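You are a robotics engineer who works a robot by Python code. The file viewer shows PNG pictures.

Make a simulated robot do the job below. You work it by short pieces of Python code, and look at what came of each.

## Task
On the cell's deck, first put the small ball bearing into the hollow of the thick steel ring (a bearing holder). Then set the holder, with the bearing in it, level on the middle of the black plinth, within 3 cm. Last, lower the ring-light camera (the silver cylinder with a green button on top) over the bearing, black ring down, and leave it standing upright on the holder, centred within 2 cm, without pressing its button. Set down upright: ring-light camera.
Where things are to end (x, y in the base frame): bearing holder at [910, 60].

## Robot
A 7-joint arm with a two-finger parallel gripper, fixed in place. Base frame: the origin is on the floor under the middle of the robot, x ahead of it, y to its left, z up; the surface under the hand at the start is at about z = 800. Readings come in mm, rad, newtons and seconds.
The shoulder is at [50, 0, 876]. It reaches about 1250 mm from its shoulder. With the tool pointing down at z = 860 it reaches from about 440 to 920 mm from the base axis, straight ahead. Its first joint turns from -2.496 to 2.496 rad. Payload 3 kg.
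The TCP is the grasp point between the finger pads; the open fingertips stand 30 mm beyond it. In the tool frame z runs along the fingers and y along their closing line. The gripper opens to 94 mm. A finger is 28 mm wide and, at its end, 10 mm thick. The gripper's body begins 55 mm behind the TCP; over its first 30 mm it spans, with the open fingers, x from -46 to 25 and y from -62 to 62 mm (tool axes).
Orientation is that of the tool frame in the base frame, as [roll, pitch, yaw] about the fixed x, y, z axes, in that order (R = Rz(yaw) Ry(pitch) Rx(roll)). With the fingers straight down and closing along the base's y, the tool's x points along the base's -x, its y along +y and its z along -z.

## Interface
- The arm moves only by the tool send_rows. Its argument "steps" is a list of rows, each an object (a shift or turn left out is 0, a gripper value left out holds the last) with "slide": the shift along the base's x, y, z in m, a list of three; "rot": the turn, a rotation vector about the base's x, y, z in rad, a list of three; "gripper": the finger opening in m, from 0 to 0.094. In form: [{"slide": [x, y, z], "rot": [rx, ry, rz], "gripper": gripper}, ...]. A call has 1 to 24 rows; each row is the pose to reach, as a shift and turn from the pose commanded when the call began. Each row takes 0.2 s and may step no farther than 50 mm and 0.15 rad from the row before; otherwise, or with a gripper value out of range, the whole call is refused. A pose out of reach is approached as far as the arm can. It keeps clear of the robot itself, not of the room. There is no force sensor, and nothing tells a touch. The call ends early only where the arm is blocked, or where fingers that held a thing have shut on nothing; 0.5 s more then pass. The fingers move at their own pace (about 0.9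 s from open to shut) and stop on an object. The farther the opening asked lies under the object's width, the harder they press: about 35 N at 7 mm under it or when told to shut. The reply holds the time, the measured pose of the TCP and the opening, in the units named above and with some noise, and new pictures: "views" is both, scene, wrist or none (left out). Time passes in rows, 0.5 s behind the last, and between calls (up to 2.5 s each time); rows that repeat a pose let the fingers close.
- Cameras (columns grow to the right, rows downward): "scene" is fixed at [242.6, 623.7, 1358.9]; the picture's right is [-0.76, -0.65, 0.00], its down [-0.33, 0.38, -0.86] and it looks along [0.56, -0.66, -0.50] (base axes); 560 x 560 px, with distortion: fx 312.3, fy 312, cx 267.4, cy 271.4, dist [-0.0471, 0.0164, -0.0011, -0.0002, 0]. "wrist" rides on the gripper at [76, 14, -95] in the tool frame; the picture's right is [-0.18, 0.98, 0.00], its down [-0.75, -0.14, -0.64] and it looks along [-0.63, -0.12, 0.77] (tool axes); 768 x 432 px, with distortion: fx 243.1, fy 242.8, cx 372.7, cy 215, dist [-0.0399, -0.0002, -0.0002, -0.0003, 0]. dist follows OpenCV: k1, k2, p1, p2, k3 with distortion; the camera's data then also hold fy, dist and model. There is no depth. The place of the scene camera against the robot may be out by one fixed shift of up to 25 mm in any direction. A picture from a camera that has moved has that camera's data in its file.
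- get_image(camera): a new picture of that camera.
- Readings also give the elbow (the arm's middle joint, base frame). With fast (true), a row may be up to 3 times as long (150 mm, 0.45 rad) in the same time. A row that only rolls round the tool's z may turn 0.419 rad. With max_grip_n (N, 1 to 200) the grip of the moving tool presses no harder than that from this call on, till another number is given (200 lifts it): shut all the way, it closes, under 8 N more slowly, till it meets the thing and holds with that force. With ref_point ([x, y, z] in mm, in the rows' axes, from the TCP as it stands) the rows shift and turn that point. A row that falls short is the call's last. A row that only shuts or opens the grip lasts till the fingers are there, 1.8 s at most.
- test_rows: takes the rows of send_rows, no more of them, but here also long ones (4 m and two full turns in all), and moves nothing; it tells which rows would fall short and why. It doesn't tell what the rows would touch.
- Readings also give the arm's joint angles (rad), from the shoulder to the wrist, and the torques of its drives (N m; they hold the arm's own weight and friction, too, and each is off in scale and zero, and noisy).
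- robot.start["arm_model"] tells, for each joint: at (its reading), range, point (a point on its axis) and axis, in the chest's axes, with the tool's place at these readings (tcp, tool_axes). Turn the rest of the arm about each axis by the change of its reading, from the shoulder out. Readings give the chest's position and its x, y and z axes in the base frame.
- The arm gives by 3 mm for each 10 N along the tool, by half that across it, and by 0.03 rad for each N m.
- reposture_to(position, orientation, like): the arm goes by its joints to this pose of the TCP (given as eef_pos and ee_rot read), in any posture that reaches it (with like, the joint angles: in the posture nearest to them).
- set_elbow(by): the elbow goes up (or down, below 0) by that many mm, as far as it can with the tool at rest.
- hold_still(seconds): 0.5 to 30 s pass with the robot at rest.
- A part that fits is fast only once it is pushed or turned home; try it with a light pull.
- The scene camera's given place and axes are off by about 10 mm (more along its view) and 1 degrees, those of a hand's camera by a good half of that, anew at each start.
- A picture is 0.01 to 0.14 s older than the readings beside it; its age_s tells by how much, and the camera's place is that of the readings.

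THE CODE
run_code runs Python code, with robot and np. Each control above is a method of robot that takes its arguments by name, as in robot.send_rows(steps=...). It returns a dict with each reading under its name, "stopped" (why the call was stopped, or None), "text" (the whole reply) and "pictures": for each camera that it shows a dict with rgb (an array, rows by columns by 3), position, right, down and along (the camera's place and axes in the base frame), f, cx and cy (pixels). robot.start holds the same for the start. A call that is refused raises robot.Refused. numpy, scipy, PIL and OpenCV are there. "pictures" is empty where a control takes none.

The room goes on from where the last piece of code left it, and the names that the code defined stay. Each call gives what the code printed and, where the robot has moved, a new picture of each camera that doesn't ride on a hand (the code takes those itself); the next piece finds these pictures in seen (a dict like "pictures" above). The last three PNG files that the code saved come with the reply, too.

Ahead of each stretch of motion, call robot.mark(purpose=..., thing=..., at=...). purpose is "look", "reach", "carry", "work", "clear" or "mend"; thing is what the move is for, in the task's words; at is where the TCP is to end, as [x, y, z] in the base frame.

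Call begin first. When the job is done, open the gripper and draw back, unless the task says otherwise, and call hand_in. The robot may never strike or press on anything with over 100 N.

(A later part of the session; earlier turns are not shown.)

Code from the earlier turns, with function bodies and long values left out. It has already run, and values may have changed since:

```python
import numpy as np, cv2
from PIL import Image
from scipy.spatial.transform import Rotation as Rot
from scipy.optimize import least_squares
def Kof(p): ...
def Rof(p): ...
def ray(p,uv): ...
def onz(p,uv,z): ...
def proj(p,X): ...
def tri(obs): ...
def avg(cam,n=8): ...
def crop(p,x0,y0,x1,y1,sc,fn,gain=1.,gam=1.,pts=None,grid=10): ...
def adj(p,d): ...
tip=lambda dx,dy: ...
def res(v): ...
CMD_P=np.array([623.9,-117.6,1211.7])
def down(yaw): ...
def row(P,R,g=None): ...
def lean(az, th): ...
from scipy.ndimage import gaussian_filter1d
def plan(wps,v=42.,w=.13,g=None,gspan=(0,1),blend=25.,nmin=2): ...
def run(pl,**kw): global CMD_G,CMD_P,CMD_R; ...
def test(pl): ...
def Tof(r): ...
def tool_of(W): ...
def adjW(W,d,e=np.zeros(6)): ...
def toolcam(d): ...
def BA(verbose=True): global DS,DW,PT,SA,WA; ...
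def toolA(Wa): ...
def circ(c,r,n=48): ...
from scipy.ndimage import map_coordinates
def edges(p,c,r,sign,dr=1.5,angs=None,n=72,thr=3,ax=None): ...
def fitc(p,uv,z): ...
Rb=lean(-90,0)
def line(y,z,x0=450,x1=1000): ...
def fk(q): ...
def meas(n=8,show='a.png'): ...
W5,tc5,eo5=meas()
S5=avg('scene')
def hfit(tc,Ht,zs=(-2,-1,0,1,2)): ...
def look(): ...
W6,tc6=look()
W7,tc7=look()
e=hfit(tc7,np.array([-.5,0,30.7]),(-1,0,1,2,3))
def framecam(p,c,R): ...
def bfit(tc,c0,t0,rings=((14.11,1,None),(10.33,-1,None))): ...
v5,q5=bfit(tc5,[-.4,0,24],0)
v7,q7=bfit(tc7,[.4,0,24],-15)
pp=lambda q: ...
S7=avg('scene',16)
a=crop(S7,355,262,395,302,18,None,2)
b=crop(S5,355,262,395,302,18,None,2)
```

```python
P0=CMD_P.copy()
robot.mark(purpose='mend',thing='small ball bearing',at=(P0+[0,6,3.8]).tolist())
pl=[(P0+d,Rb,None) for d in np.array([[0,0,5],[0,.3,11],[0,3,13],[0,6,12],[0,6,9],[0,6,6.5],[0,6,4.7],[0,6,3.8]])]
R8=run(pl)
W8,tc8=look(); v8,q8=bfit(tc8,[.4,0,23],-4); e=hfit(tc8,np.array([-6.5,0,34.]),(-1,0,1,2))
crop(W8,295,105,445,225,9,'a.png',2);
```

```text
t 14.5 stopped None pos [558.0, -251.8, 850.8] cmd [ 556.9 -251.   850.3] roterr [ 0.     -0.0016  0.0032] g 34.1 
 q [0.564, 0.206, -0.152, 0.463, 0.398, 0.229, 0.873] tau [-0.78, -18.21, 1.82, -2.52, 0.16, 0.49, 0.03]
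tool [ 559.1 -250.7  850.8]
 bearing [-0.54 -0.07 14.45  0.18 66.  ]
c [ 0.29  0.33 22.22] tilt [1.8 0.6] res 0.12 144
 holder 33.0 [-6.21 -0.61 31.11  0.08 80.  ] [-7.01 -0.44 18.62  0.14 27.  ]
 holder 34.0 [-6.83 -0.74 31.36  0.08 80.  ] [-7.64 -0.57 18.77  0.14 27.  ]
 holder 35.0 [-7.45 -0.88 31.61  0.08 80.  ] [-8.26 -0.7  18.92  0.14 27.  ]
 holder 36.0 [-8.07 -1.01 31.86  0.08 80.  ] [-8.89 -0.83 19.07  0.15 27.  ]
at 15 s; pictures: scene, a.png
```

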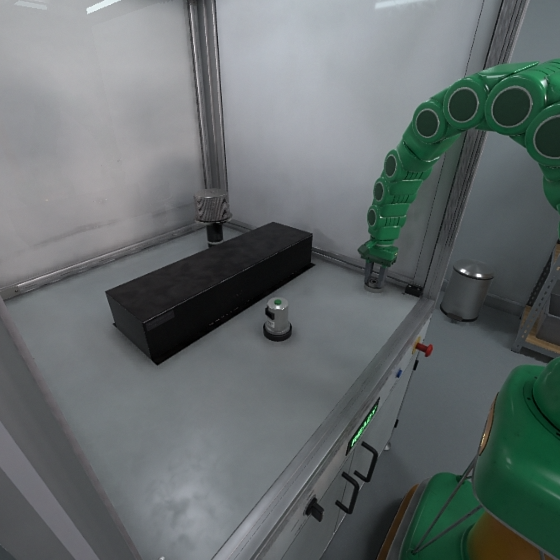

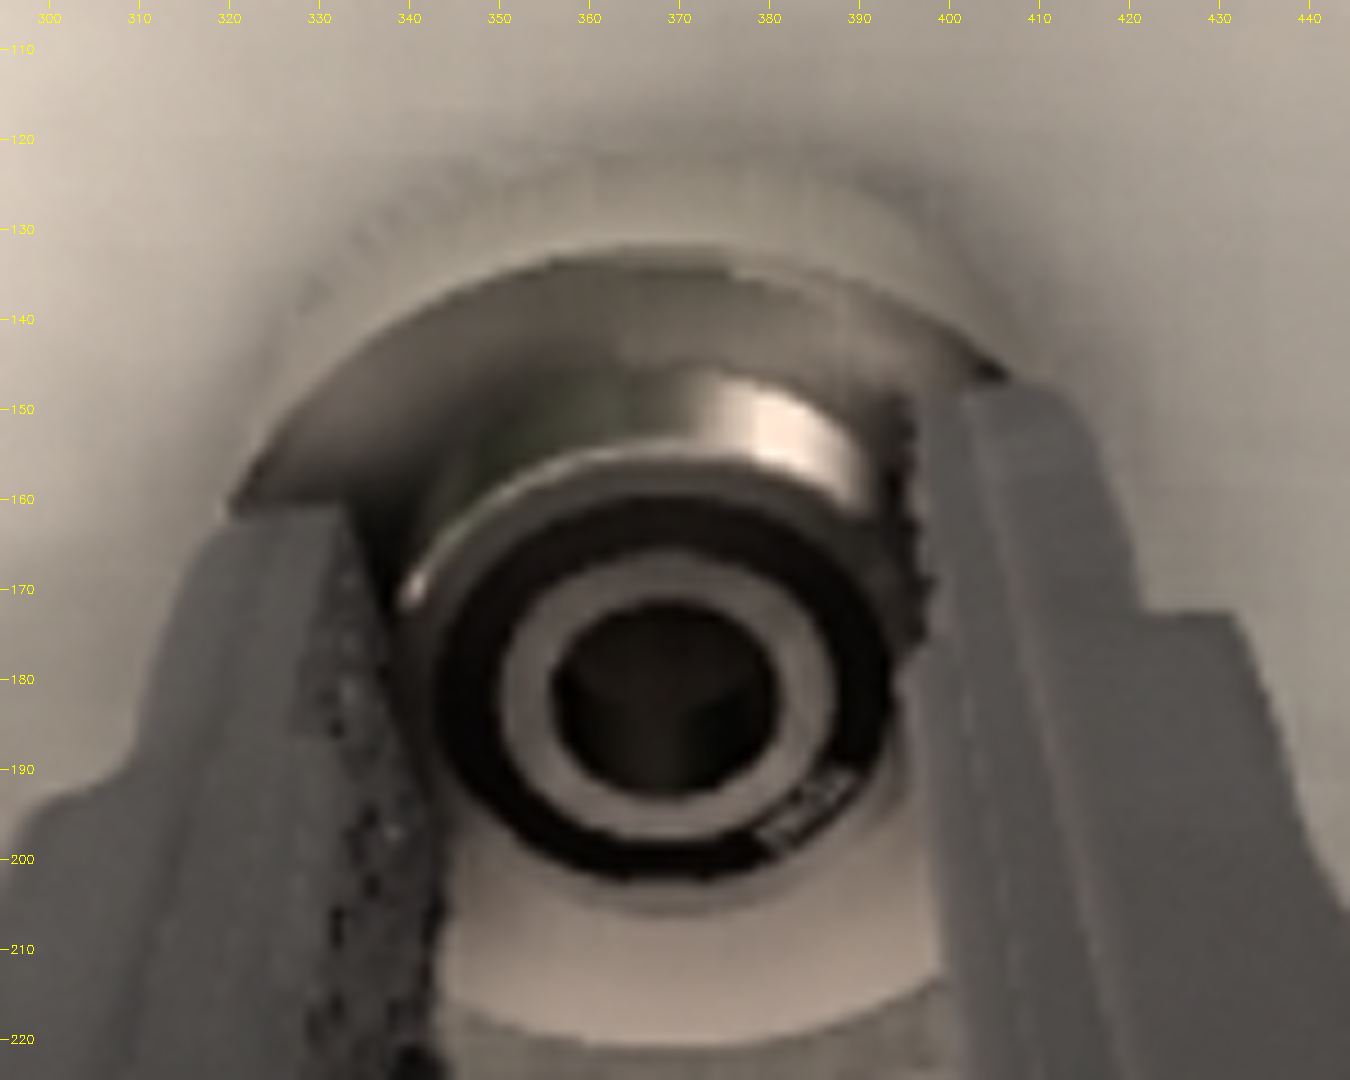

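```python
robot.mark(purpose='carry',thing='small ball bearing',at=[556.6,-256.3,847.5])
pl=[(np.array(p),Rb,None) for p in [[556.9,-251.3,852.6],[556.7,-254,852.9],[556.6,-256.3,852.3]]]
R9=run(pl)
def rel(tc,Ht):
    e1=edges(tc,Ht,31.4,1,dr=2.5,angs=np.arange(-40,66,2),thr=2.); e2=edges(tc,Ht,31.4,-1,dr=2.5,angs=np.arange(160,216,2),thr=1.)
    e=np.r_[e1,e2]; zs=np.arange(26,44,2.); F=np.array([fitc(tc,e,z) for z in zs]); z=np.interp(31.38,F[:,2],zs); print(' holder z',z.round(2),fitc(tc,e,z))
    eb=edges(tc,[-.4,0,23.3],14.1,1,thr=1.,dr=1.2); print(' bearing',fitc(tc,eb,23.3))
rel(tc8,np.array([-6.8,-.7,34.]))
W9,tc9=look(); v9,q9=bfit(tc9,[.4,0,22.5],0); rel(tc9,np.array([-.8,0,35.]))
crop(W9,295,105,445,225,9,'a.png',2);
```

```text
t 15.3 stopped None pos [556.2, -254.9, 851.4] cmd [ 556.6 -256.3  852.3] roterr [ 0.     -0.0016  0.0032] g 34.1 
 q [0.571, 0.206, -0.152, 0.461, 0.393, 0.232, 0.869] tau [0.2, -21.4, 1.68, -5.91, 0.04, -0.09, -0.01]
 holder z 34.08 [-6.89 -0.79 31.38  0.11 81.  ]
 bearing [-0.34  0.14 14.21  0.12 72.  ]
tool [ 558.7 -253.8  851.9]
 bearing [-0.6  -0.04 14.41  0.15 66.  ]
c [ 0.27  0.33 22.24] tilt [1.7 0.5] res 0.09 144
 holder z 35.35 [-2.69  0.31 31.38  0.07 81.  ]
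 bearing [-0.35  0.16 14.22  0.14 72.  ]
at 15 s; pictures: scene, a.png
```

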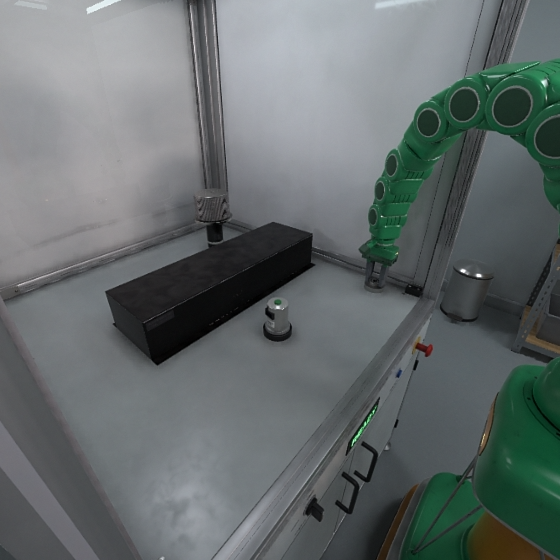

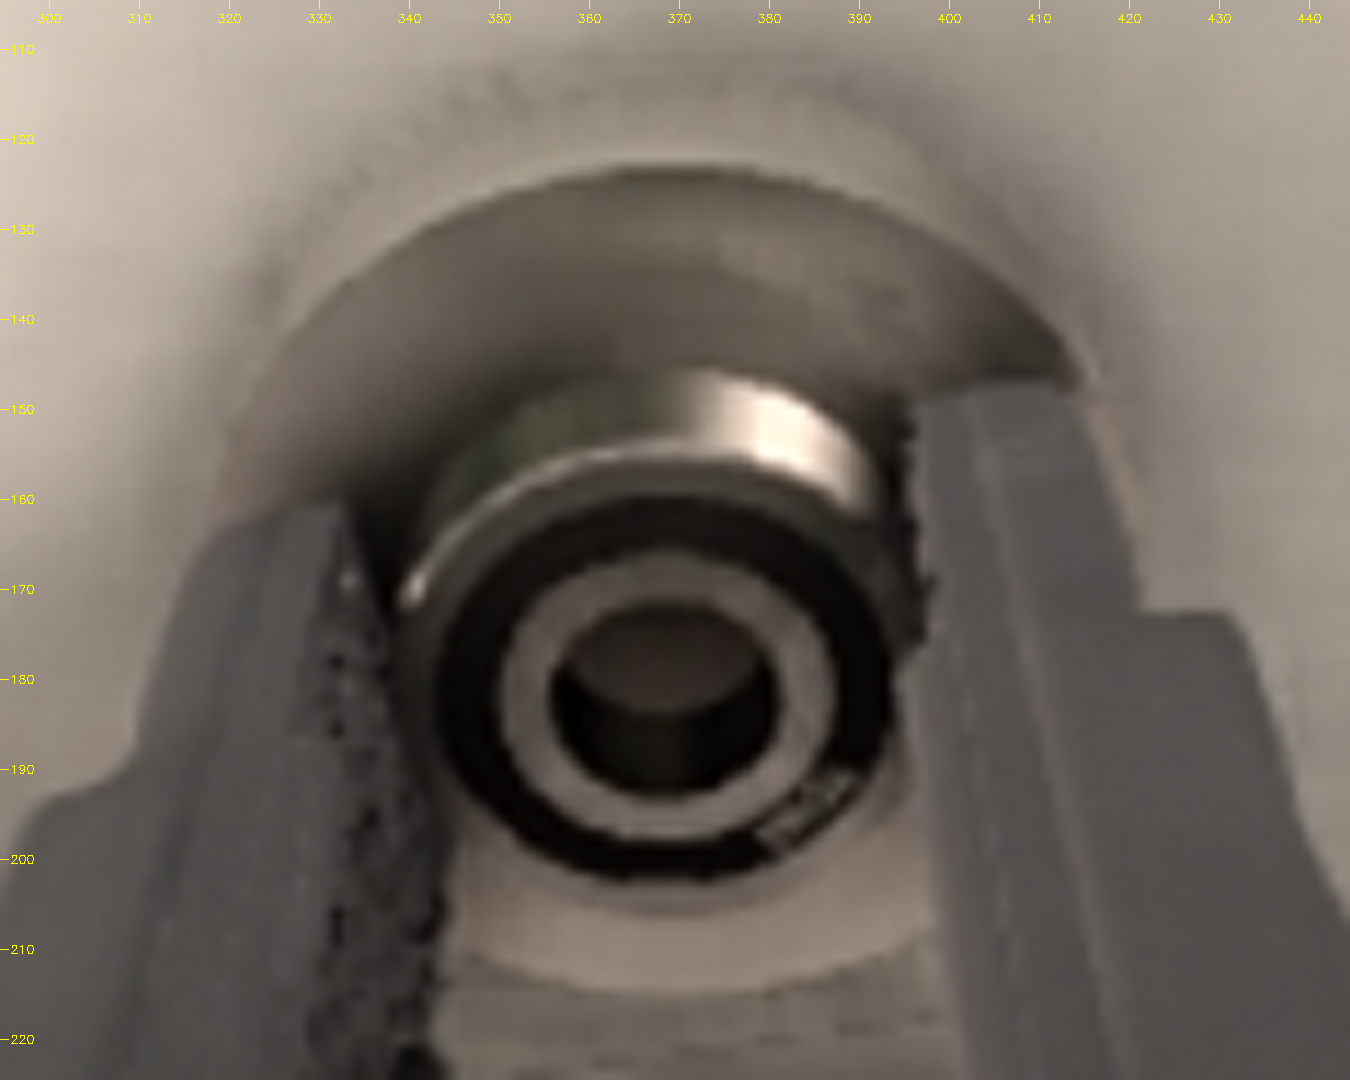

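```python
R10=run([(CMD_P+[0.1,-2.1,-.7],Rb,None)])
W10,tc10=look(); v10,q10=bfit(tc10,[.4,0,22.5],0); rel(tc10,np.array([-.5,0,34.6]))
crop(W10,295,105,445,225,9,'a.png',2);
```

```text
t 16.0 stopped None pos [556.9, -258.1, 850.5] cmd [ 556.7 -258.4  851.6] roterr [ 0.     -0.0016  0.0032] g 34.1 
 q [0.574, 0.206, -0.152, 0.461, 0.391, 0.232, 0.867] tau [0.14, -20.25, 1.53, -4.78, 0.02, -0.04, 0.04]
tool [ 558.5 -256.4  850.7]
 bearing [-0.64 -0.03 14.38  0.16 68.  ]
c [ 0.28  0.33 22.24] tilt [1.7 0.5] res 0.13 144
 holder z 34.8 [-0.54 -0.25 31.38  0.07 81.  ]
 bearing [-0.34  0.15 14.21  0.13 72.  ]
at 16 s; pictures: scene, a.png
```

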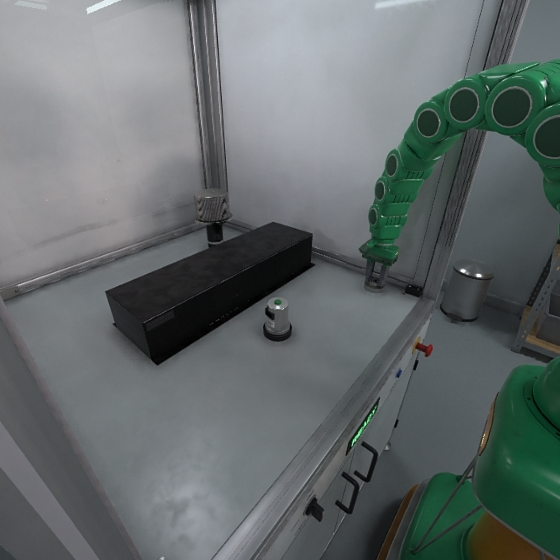

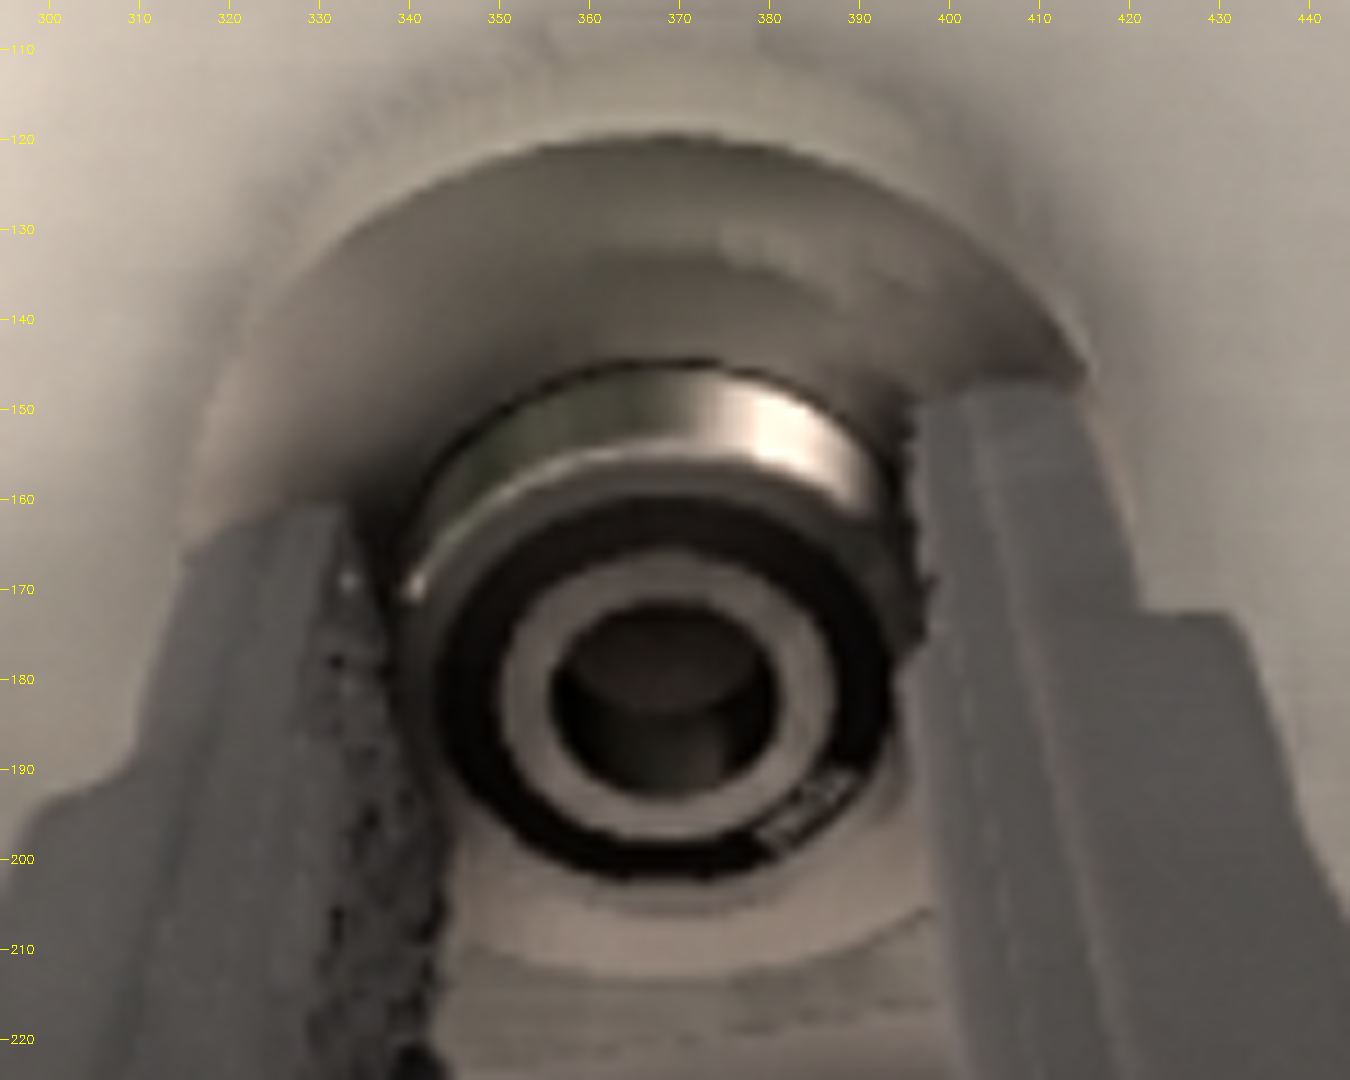

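```python
P0=CMD_P.copy()
R11=run([(P0+[-.4,-.1,dz],Rb,None) for dz in(-.2,-.9,-1.8,-3,-4)])
W11,tc11=look(); v11,q11=bfit(tc11,[.4,0,22.5],0); rel(tc11,np.array([-.5,0,31]))
crop(W11,295,105,445,225,9,'a.png',2);
```

```text
t 17.3 stopped None pos [556.5, -259.0, 848.3] cmd [ 556.3 -258.5  847.6] roterr [-0.      0.0006  0.0032] g 34.1 
 q [0.576, 0.208, -0.152, 0.461, 0.391, 0.232, 0.867] tau [0.92, -9.78, 0.83, 3.22, 0.12, -0.03, 0.07]
tool [ 558.5 -256.5  848.2]
 bearing [-0.73 -0.05 14.37  0.19 69.  ]
c [ 0.38  0.4  21.7 ] tilt [1.6 2.1] res 0.09 144
 holder z 32.76 [ 0.01  0.39 31.38  0.06 74.  ]
 bearing [-0.53  0.12 14.16  0.15 72.  ]
at 17 s; pictures: scene, a.png
```

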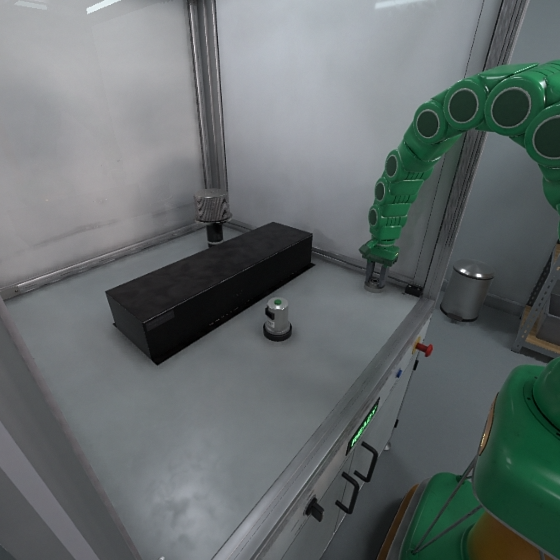

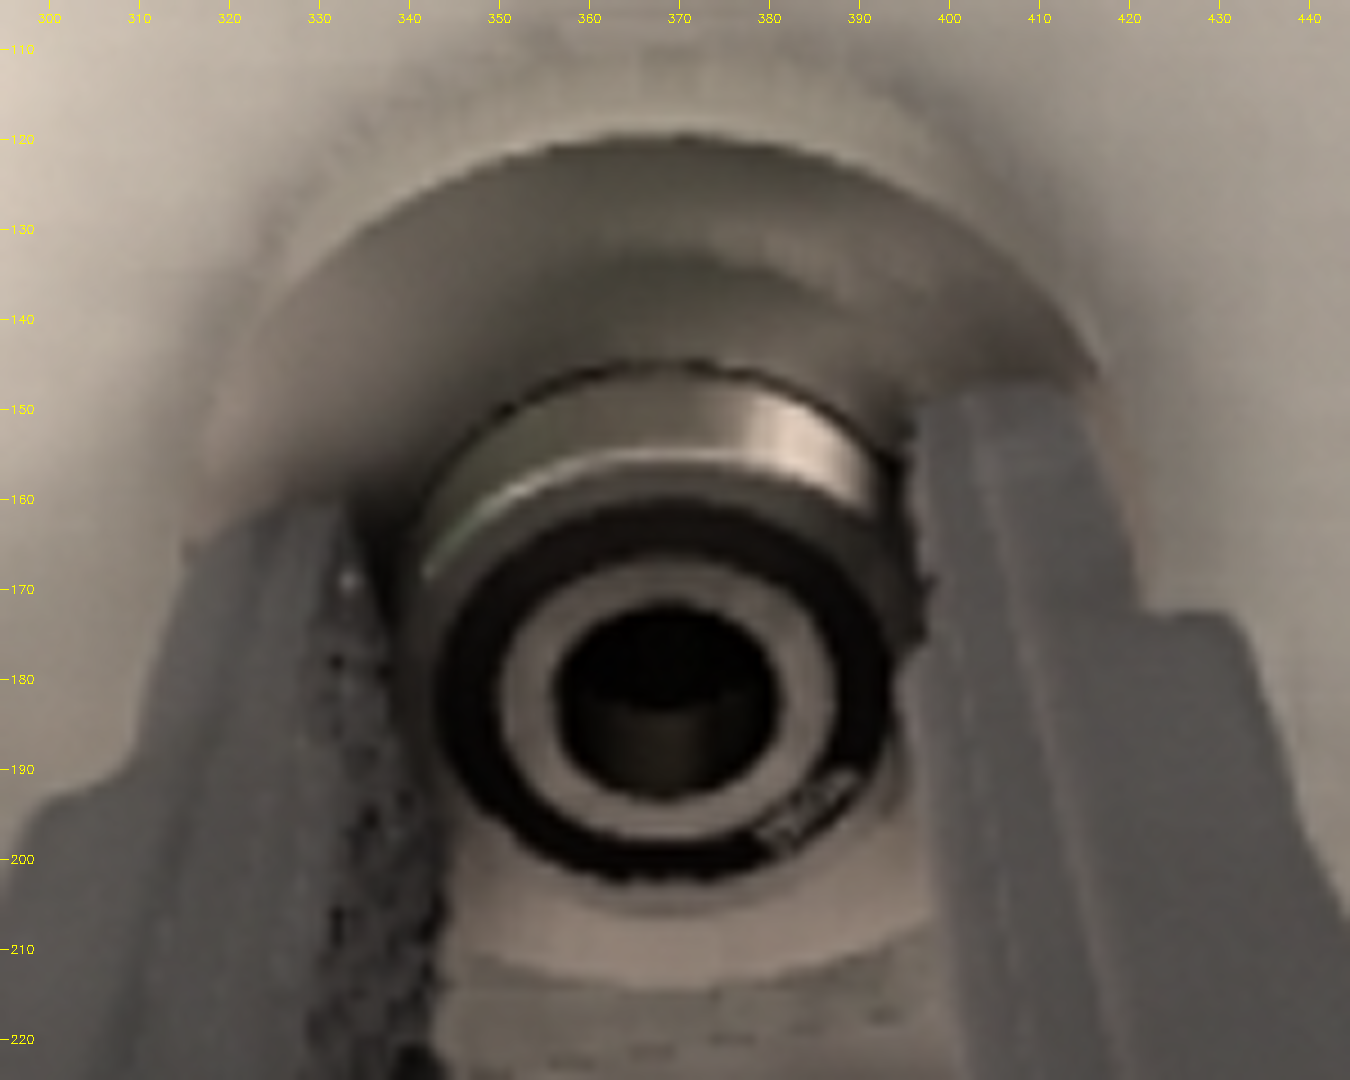

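```python
P0=CMD_P.copy()
robot.mark(purpose='work',thing='small ball bearing',at=(P0+[1.1,-.15,.4]).tolist())
R12=run([(P0+d,Rb,None) for d in np.array([[.3,0,.5],[.7,-.1,.5],[1.1,-.15,.4]])])
W12,tc12=look(); v12,q12=bfit(tc12,[.4,0,22.5],0); rel(tc12,np.array([-.5,0,31.5]))
crop(W12,295,105,445,225,9,'a.png',2);
```

```text
t 18.2 stopped None pos [556.9, -259.4, 848.0] cmd [ 557.4 -258.7  848. ] roterr [0.001  0.0026 0.0012] g 34.1 
 q [0.578, 0.208, -0.154, 0.459, 0.391, 0.232, 0.869] tau [0.9, -12.31, 1.91, -0.62, 0.0, -1.94, -0.03]
tool [ 557.2 -257.4  849.6]
 bearing [-0.59 -0.09 14.5   0.18 68.  ]
c [ 0.49  0.44 21.47] tilt [2.1 1.8] res 0.09 144
 holder z 32.76 [-0.08  0.23 31.38  0.08 79.  ]
 bearing [-0.55  0.14 14.24  0.17 72.  ]
at 18 s; pictures: scene, a.png
```

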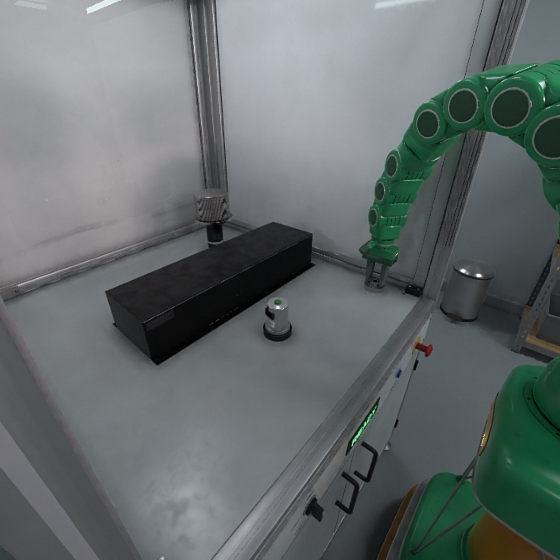

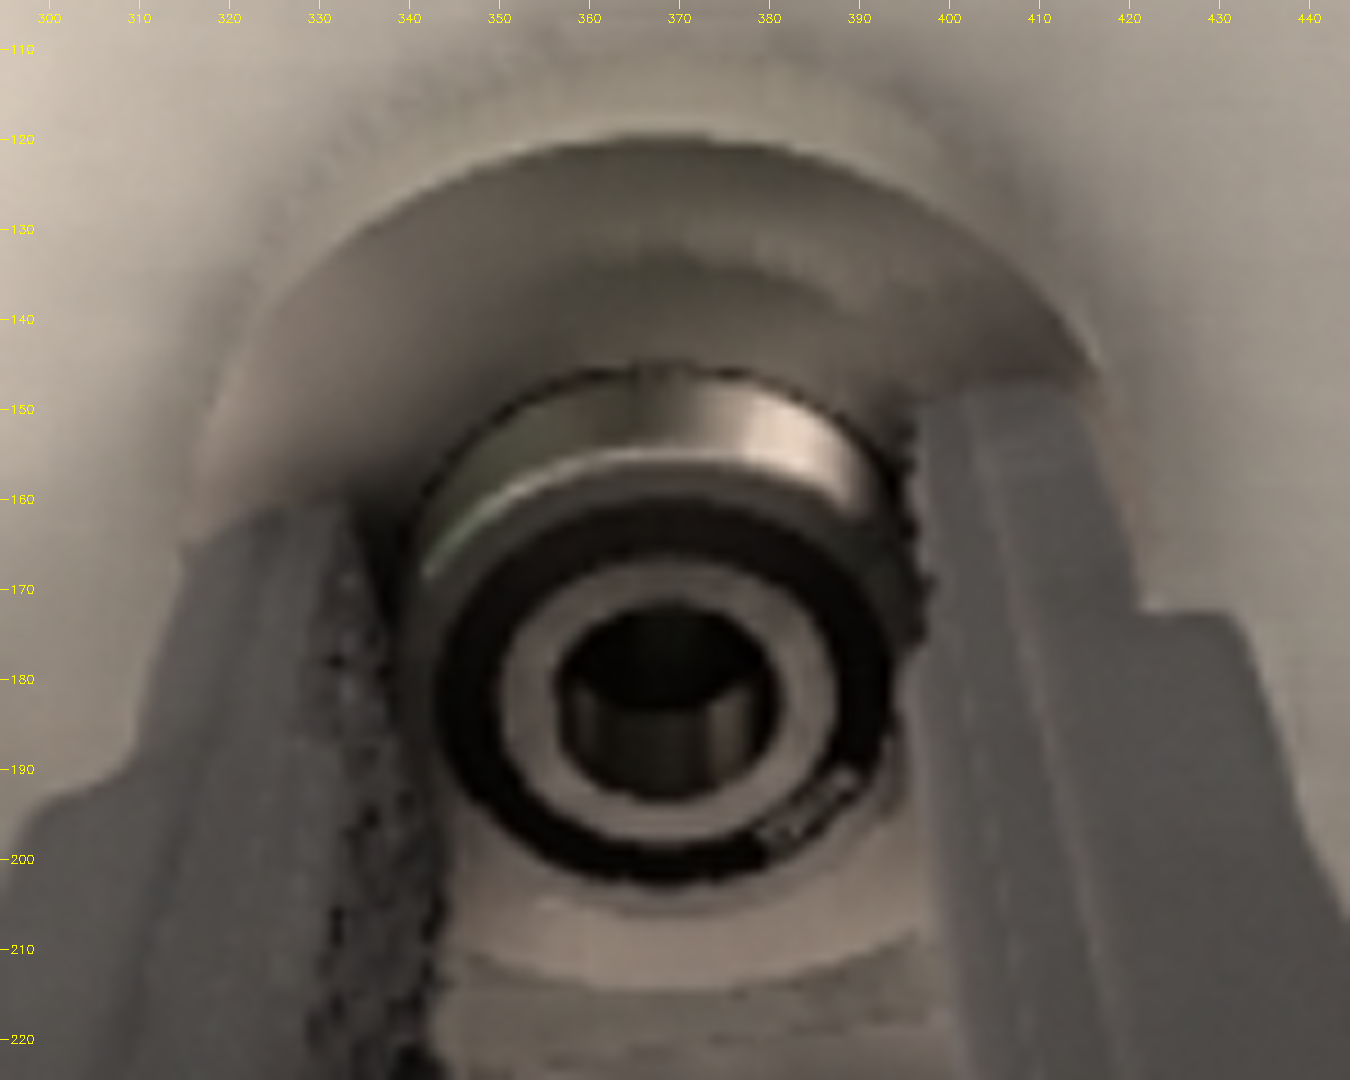

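```python
W12=avg('wrist',24); tc12['rgb']=W12['rgb']
rows=[]
for nm,tc,c in(('6',tc6,[.17,.23,35.05]),('10',tc10,[-.54,-.25,34.8]),('11',tc11,[.01,.39,32.76]),('12',tc12,[-.08,.23,32.76]),('9',tc9,[-2.69,.31,35.35]),('7',tc7,[-.83,.05,31.1])):
    g=tc['rgb'].mean(2); A=np.radians(np.arange(-70,80,.25)); rs=np.arange(14.5,20.5,.05)
    X=np.array(c)+np.stack([np.outer(rs,np.cos(A)),np.outer(rs,np.sin(A)),np.zeros((len(rs),len(A)))],-1)
    uv=proj(tc,X.reshape(-1,3)); V=map_coordinates(g,[uv[:,1],uv[:,0]],order=3).reshape(len(rs),-1); rows.append(V)
    out=[]
    for a0 in range(-50,60,15):
        v=V[:,(a0+70)*4:(a0+85)*4].mean(1); i0,i1=np.searchsorted(rs,[15.8,18.9]); i=i0+v[i0:i1].argmin()
        base=np.where(np.arange(len(rs))<i,v[i0-8:i0].mean(),v[i1:i1+8].mean()); base=gaussian_filter1d(base,6)
        d=(1-v/base)[i0:i1]; out.append((a0+7,round(d.sum()*.05,2),round(rs[i0+d.argmax()],2)))
    print(nm,[tuple(float(x) for x in o) for o in out])
im=np.vstack(rows); Image.fromarray(cv2.resize(np.clip((np.clip(im,0,255)/110)**.7*255,0,255).astype(np.uint8),None,fx=2,fy=1.4)).save('a.png')
```

```text
6 [(-43.0, 0.84, 17.15), (-28.0, 1.11, 17.1), (-13.0, 1.16, 17.05), (2.0, 1.27, 16.9), (17.0, 1.14, 17.0), (32.0, 1.09, 17.15), (47.0, 1.11, 17.25), (62.0, 1.68, 17.35)]
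10 [(-43.0, 0.68, 17.5), (-28.0, 0.77, 17.25), (-13.0, 0.59, 17.2), (2.0, 0.62, 17.35), (17.0, 0.53, 17.45), (32.0, 0.63, 17.6), (47.0, 0.75, 17.7), (62.0, 1.18, 17.65)]
11 [(-43.0, 0.47, 17.6), (-28.0, 0.53, 17.55), (-13.0, 0.57, 17.5), (2.0, 0.55, 17.45), (17.0, 0.52, 17.4), (32.0, 0.61, 17.5), (47.0, 0.74, 17.45), (62.0, 1.21, 17.35)]
12 [(-43.0, 0.61, 17.5), (-28.0, 0.54, 17.5), (-13.0, 0.54, 17.5), (2.0, 0.44, 17.4), (17.0, 0.41, 17.4), (32.0, 0.57, 17.55), (47.0, 0.73, 17.5), (62.0, 1.25, 17.3)]
9 [(-43.0, 1.18, 18.4), (-28.0, 0.76, 18.35), (-13.0, -0.0, 18.75), (2.0, -0.0, 18.6), (17.0, 0.07, 18.75), (32.0, 0.25, 18.7), (47.0, 0.94, 18.6), (62.0, 1.03, 17.5)]
7 [(-43.0, -0.11, 17.8), (-28.0, -0.09, 17.55), (-13.0, 0.06, 17.55), (2.0, 0.17, 17.3), (17.0, 0.16, 17.25), (32.0, 0.58, 17.2), (47.0, 0.83, 17.25), (62.0, 1.49, 17.35)]
at 18 s; pictures: a.png
```

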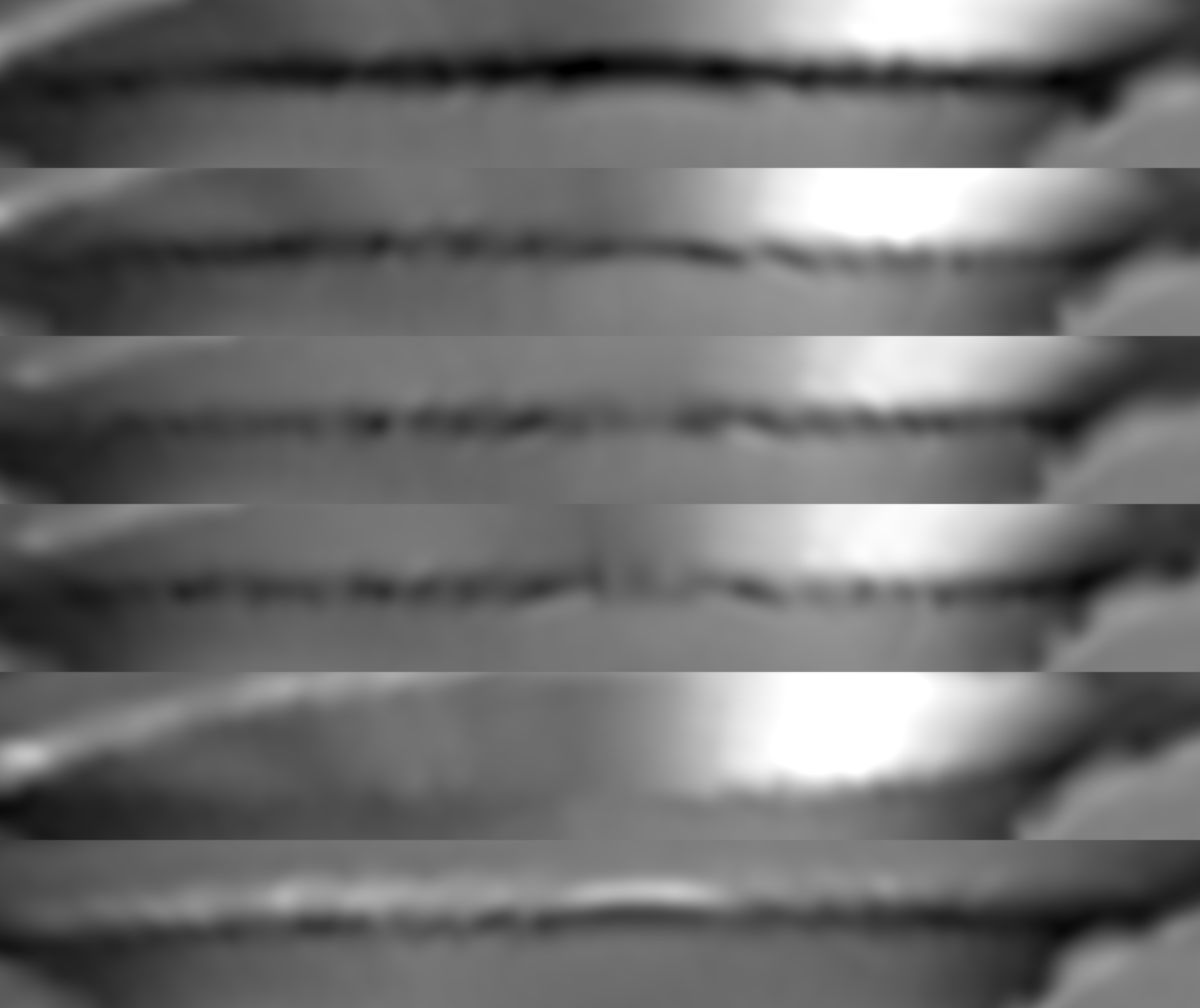

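```python
robot.mark(purpose='work',thing='small ball bearing',at=[556.6,-258.3,844.8])
R13=run([(np.array(p),Rb,None) for p in [[556.8,-258.4,847.3],[556.6,-258.3,846.0],[556.6,-258.3,844.8]]])
W13,tc13=look(); v13,q13=bfit(tc13,[.4,0,21.5],0); rel(tc13,np.array([-.5,0,31.]))
crop(W13,295,105,445,225,9,'a.png',2);
```

```text
t 18.9 stopped None pos [556.5, -257.7, 847.0] cmd [ 556.6 -258.3  844.8] roterr [ 0.      0.0026 -0.0008] g 34.0 
 q [0.576, 0.209, -0.154, 0.459, 0.391, 0.232, 0.871] tau [1.16, -5.17, 1.26, 7.45, 0.1, -0.13, -0.08]
tool [ 558.7 -257.4  847.8]
 bearing [-0.15 -0.43 14.95  0.4  57.  ]
c [-0.07  0.47 21.09] tilt [3.7 0.2] res 0.08 144
 holder z 31.41 [-0.38  0.06 31.38  0.08 79.  ]
 bearing [-1.25  0.08 14.32  0.16 71.  ]
at 19 s; pictures: scene, a.png
```

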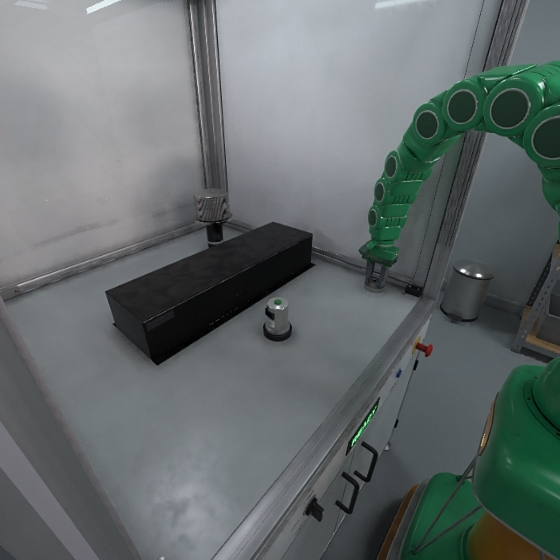

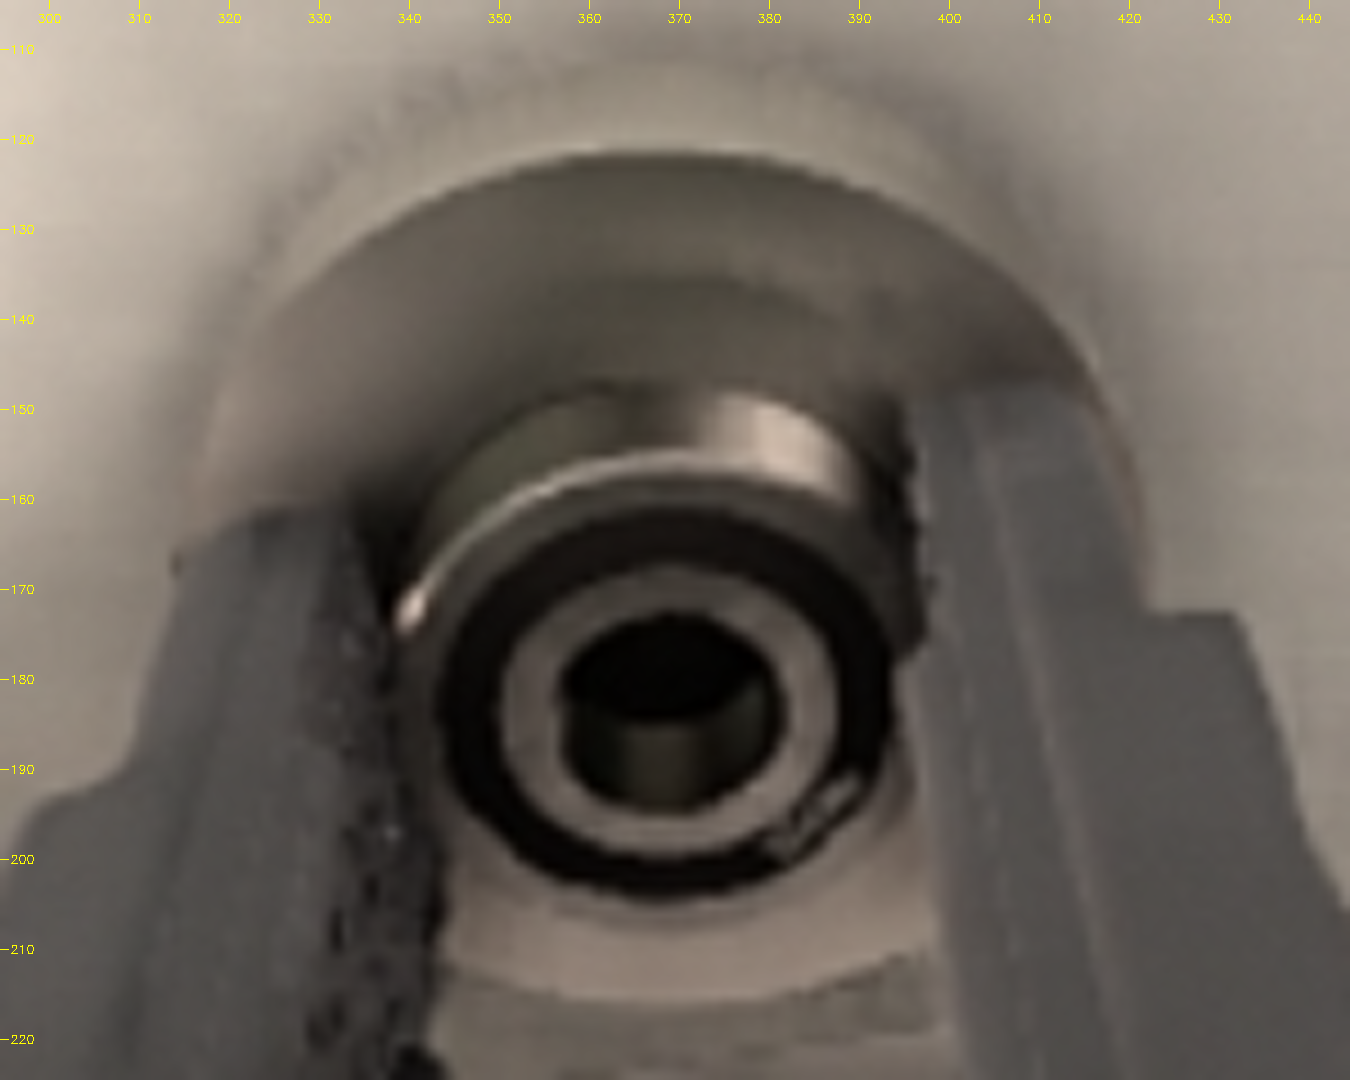

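```python
robot.mark(purpose='work',thing='small ball bearing',at=[559.0,-258.0,846.5])
R14=run([(np.array(p),Rb,None) for p in [[557.3,-258.2,846.3],[558.2,-258.1,846.9],[559.0,-258.0,846.6]]])
W14,tc14=look(); v14,q14=bfit(tc14,[0,0,21.2],0); rel(tc14,np.array([-.5,0,30.]))
crop(W14,295,105,445,225,9,'a.png',2);
```

```text
t 19.6 stopped None pos [558.4, -258.8, 845.5] cmd [ 559.  -258.   846.6] roterr [-0.      0.0006  0.0012] g 33.7 
 q [0.576, 0.209, -0.152, 0.459, 0.391, 0.23, 0.869] tau [0.31, -19.45, 2.02, -5.49, 0.11, -0.37, -0.03]
tool [ 559.9 -256.9  845.8]
 bearing [-0.63 -0.25 14.61  0.44 41.  ]
c [ 0.57  0.36 20.57] tilt [ 1.9 -4.7] res 0.13 144
 holder z 30.43 [-0.51 -0.14 31.38  0.05 80.  ]
 bearing [-0.87  0.07 14.68  0.14 58.  ]
at 20 s; pictures: scene, a.png
```

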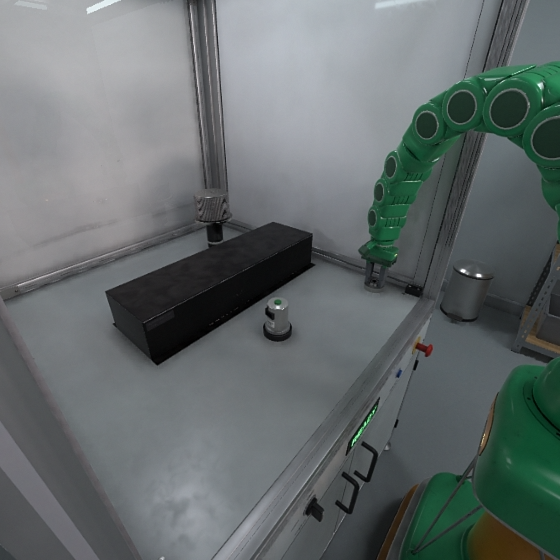

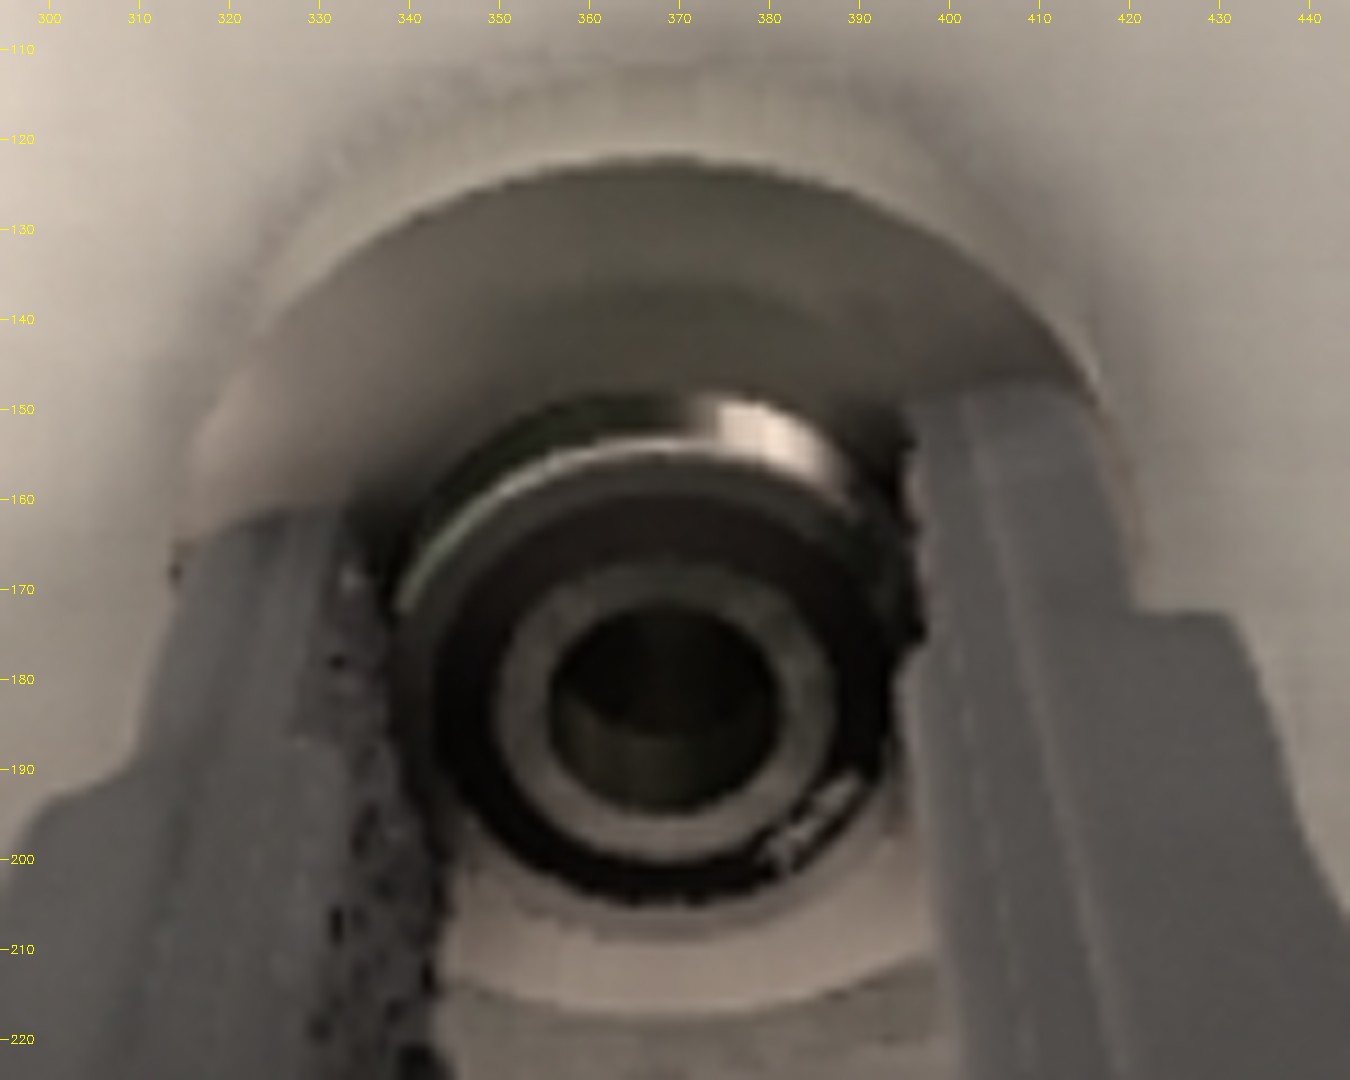

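```python
robot.mark(purpose='work',thing='small ball bearing',at=[558.8,-256.4,845.4])
R15=run([(np.array(p),Rb,None) for p in [[558.8,-256.9,846.6],[558.8,-256.4,846.1],[558.8,-256.4,845.4]]])
W15,tc15=look(); v15,q15=bfit(tc15,[0.5,0,20.6],-4); rel(tc15,np.array([-.5,0,30.]))
crop(W15,295,105,445,225,9,'a.png',2);
```

```text
t 20.3 stopped None pos [558.5, -255.9, 845.9] cmd [ 558.8 -256.4  845.4] roterr [-0.      0.0006  0.0012] g 33.7 
 q [0.572, 0.209, -0.154, 0.459, 0.393, 0.23, 0.871] tau [-0.34, -14.5, 1.87, -3.66, 0.2, -0.78, -0.04]
tool [ 560.4 -254.2  846.5]
 bearing [-0.7  -0.25 14.58  0.36 42.  ]
c [ 0.59  0.34 20.56] tilt [ 1.8 -4.5] res 0.09 144
 holder z 30.51 [-0.56 -0.15 31.38  0.06 81.  ]
 bearing [-0.88  0.06 14.65  0.14 60.  ]
at 20 s; pictures: scene, a.png
```

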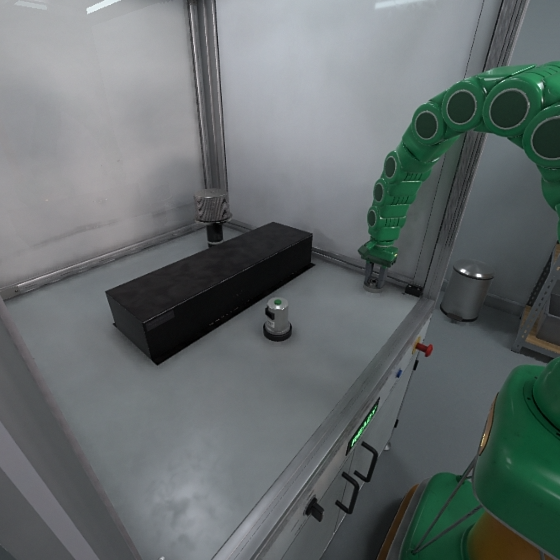

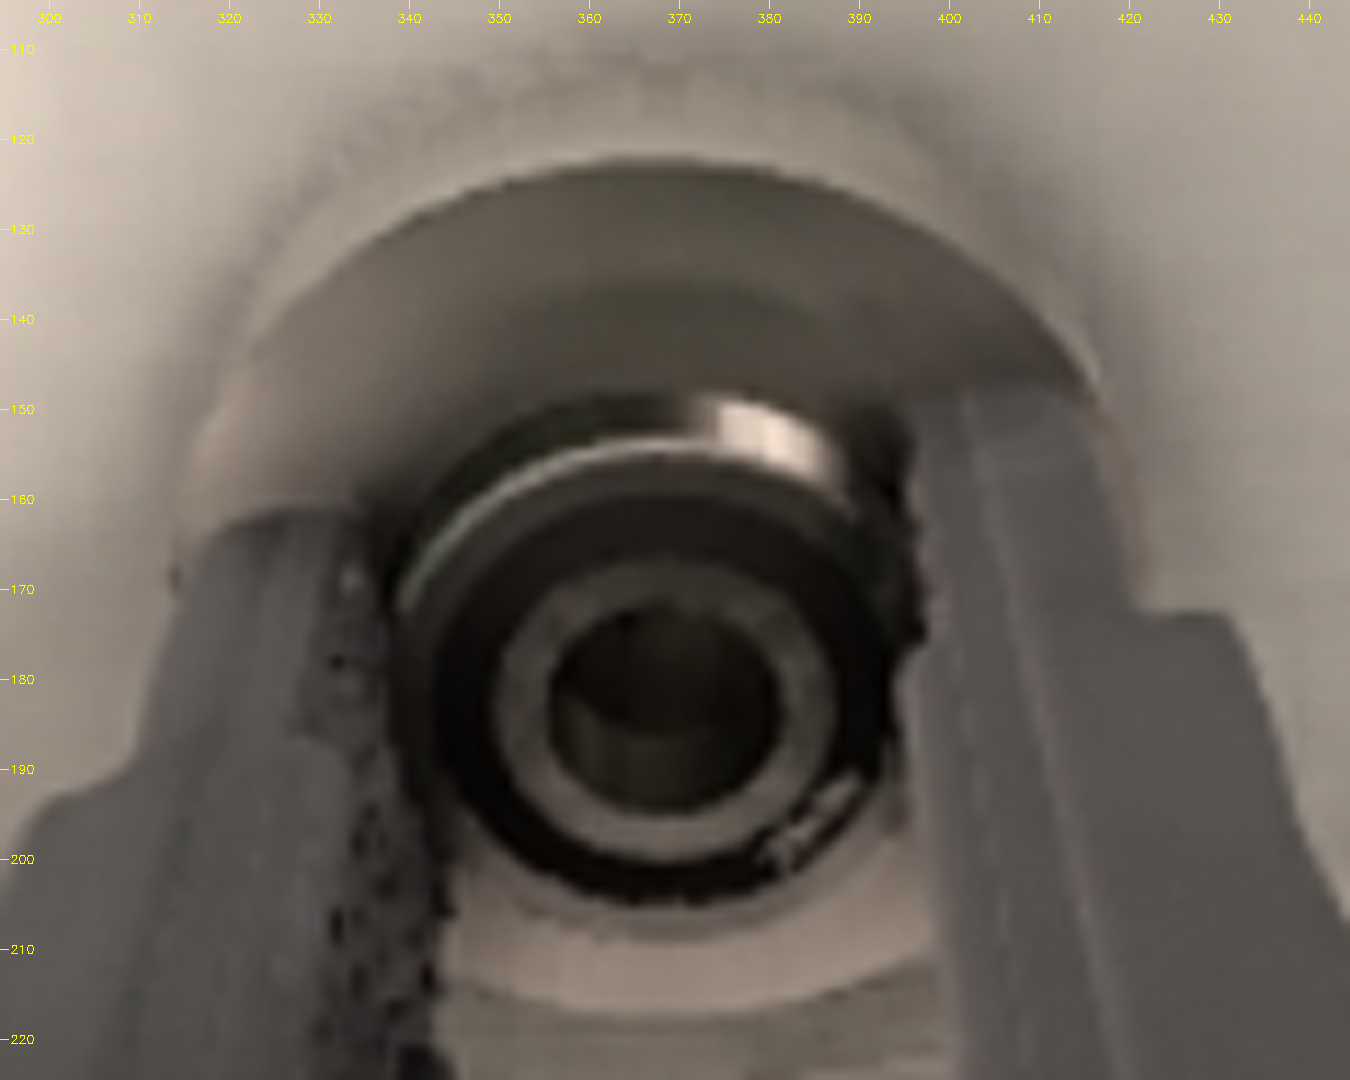

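```python
robot.mark(purpose='clear',thing='small ball bearing',at=[558.8,-256.4,860])
R16=run([(np.array([558.8,-256.4,847.0]),Rb,41.),(np.array([558.8,-256.4,847.2]),Rb,41.),(np.array([558.8,-256.4,847.4]),Rb,41.)])
W16,tc16=look()
crop(W16,295,105,445,225,9,'a.png',2);
rel(tc16,np.array([-.5,0,31.]))
```

```text
t 21.0 stopped None pos [558.5, -255.9, 845.9] cmd [ 558.8 -256.4  847.4] roterr [-0.      0.0006  0.0012] g 40.5 
 q [0.572, 0.209, -0.154, 0.459, 0.393, 0.23, 0.871] tau [0.15, -17.73, 1.09, -3.22, 0.01, 0.18, -0.04]
tool [ 560.4 -254.2  846.5]
 bearing [ 1.64  0.31 13.76  0.09 66.  ]
 holder z 30.47 [-0.54 -0.11 31.38  0.06 81.  ]
 bearing [-0.32  0.1  13.89  0.47 56.  ]
at 21 s; pictures: scene, a.png
```

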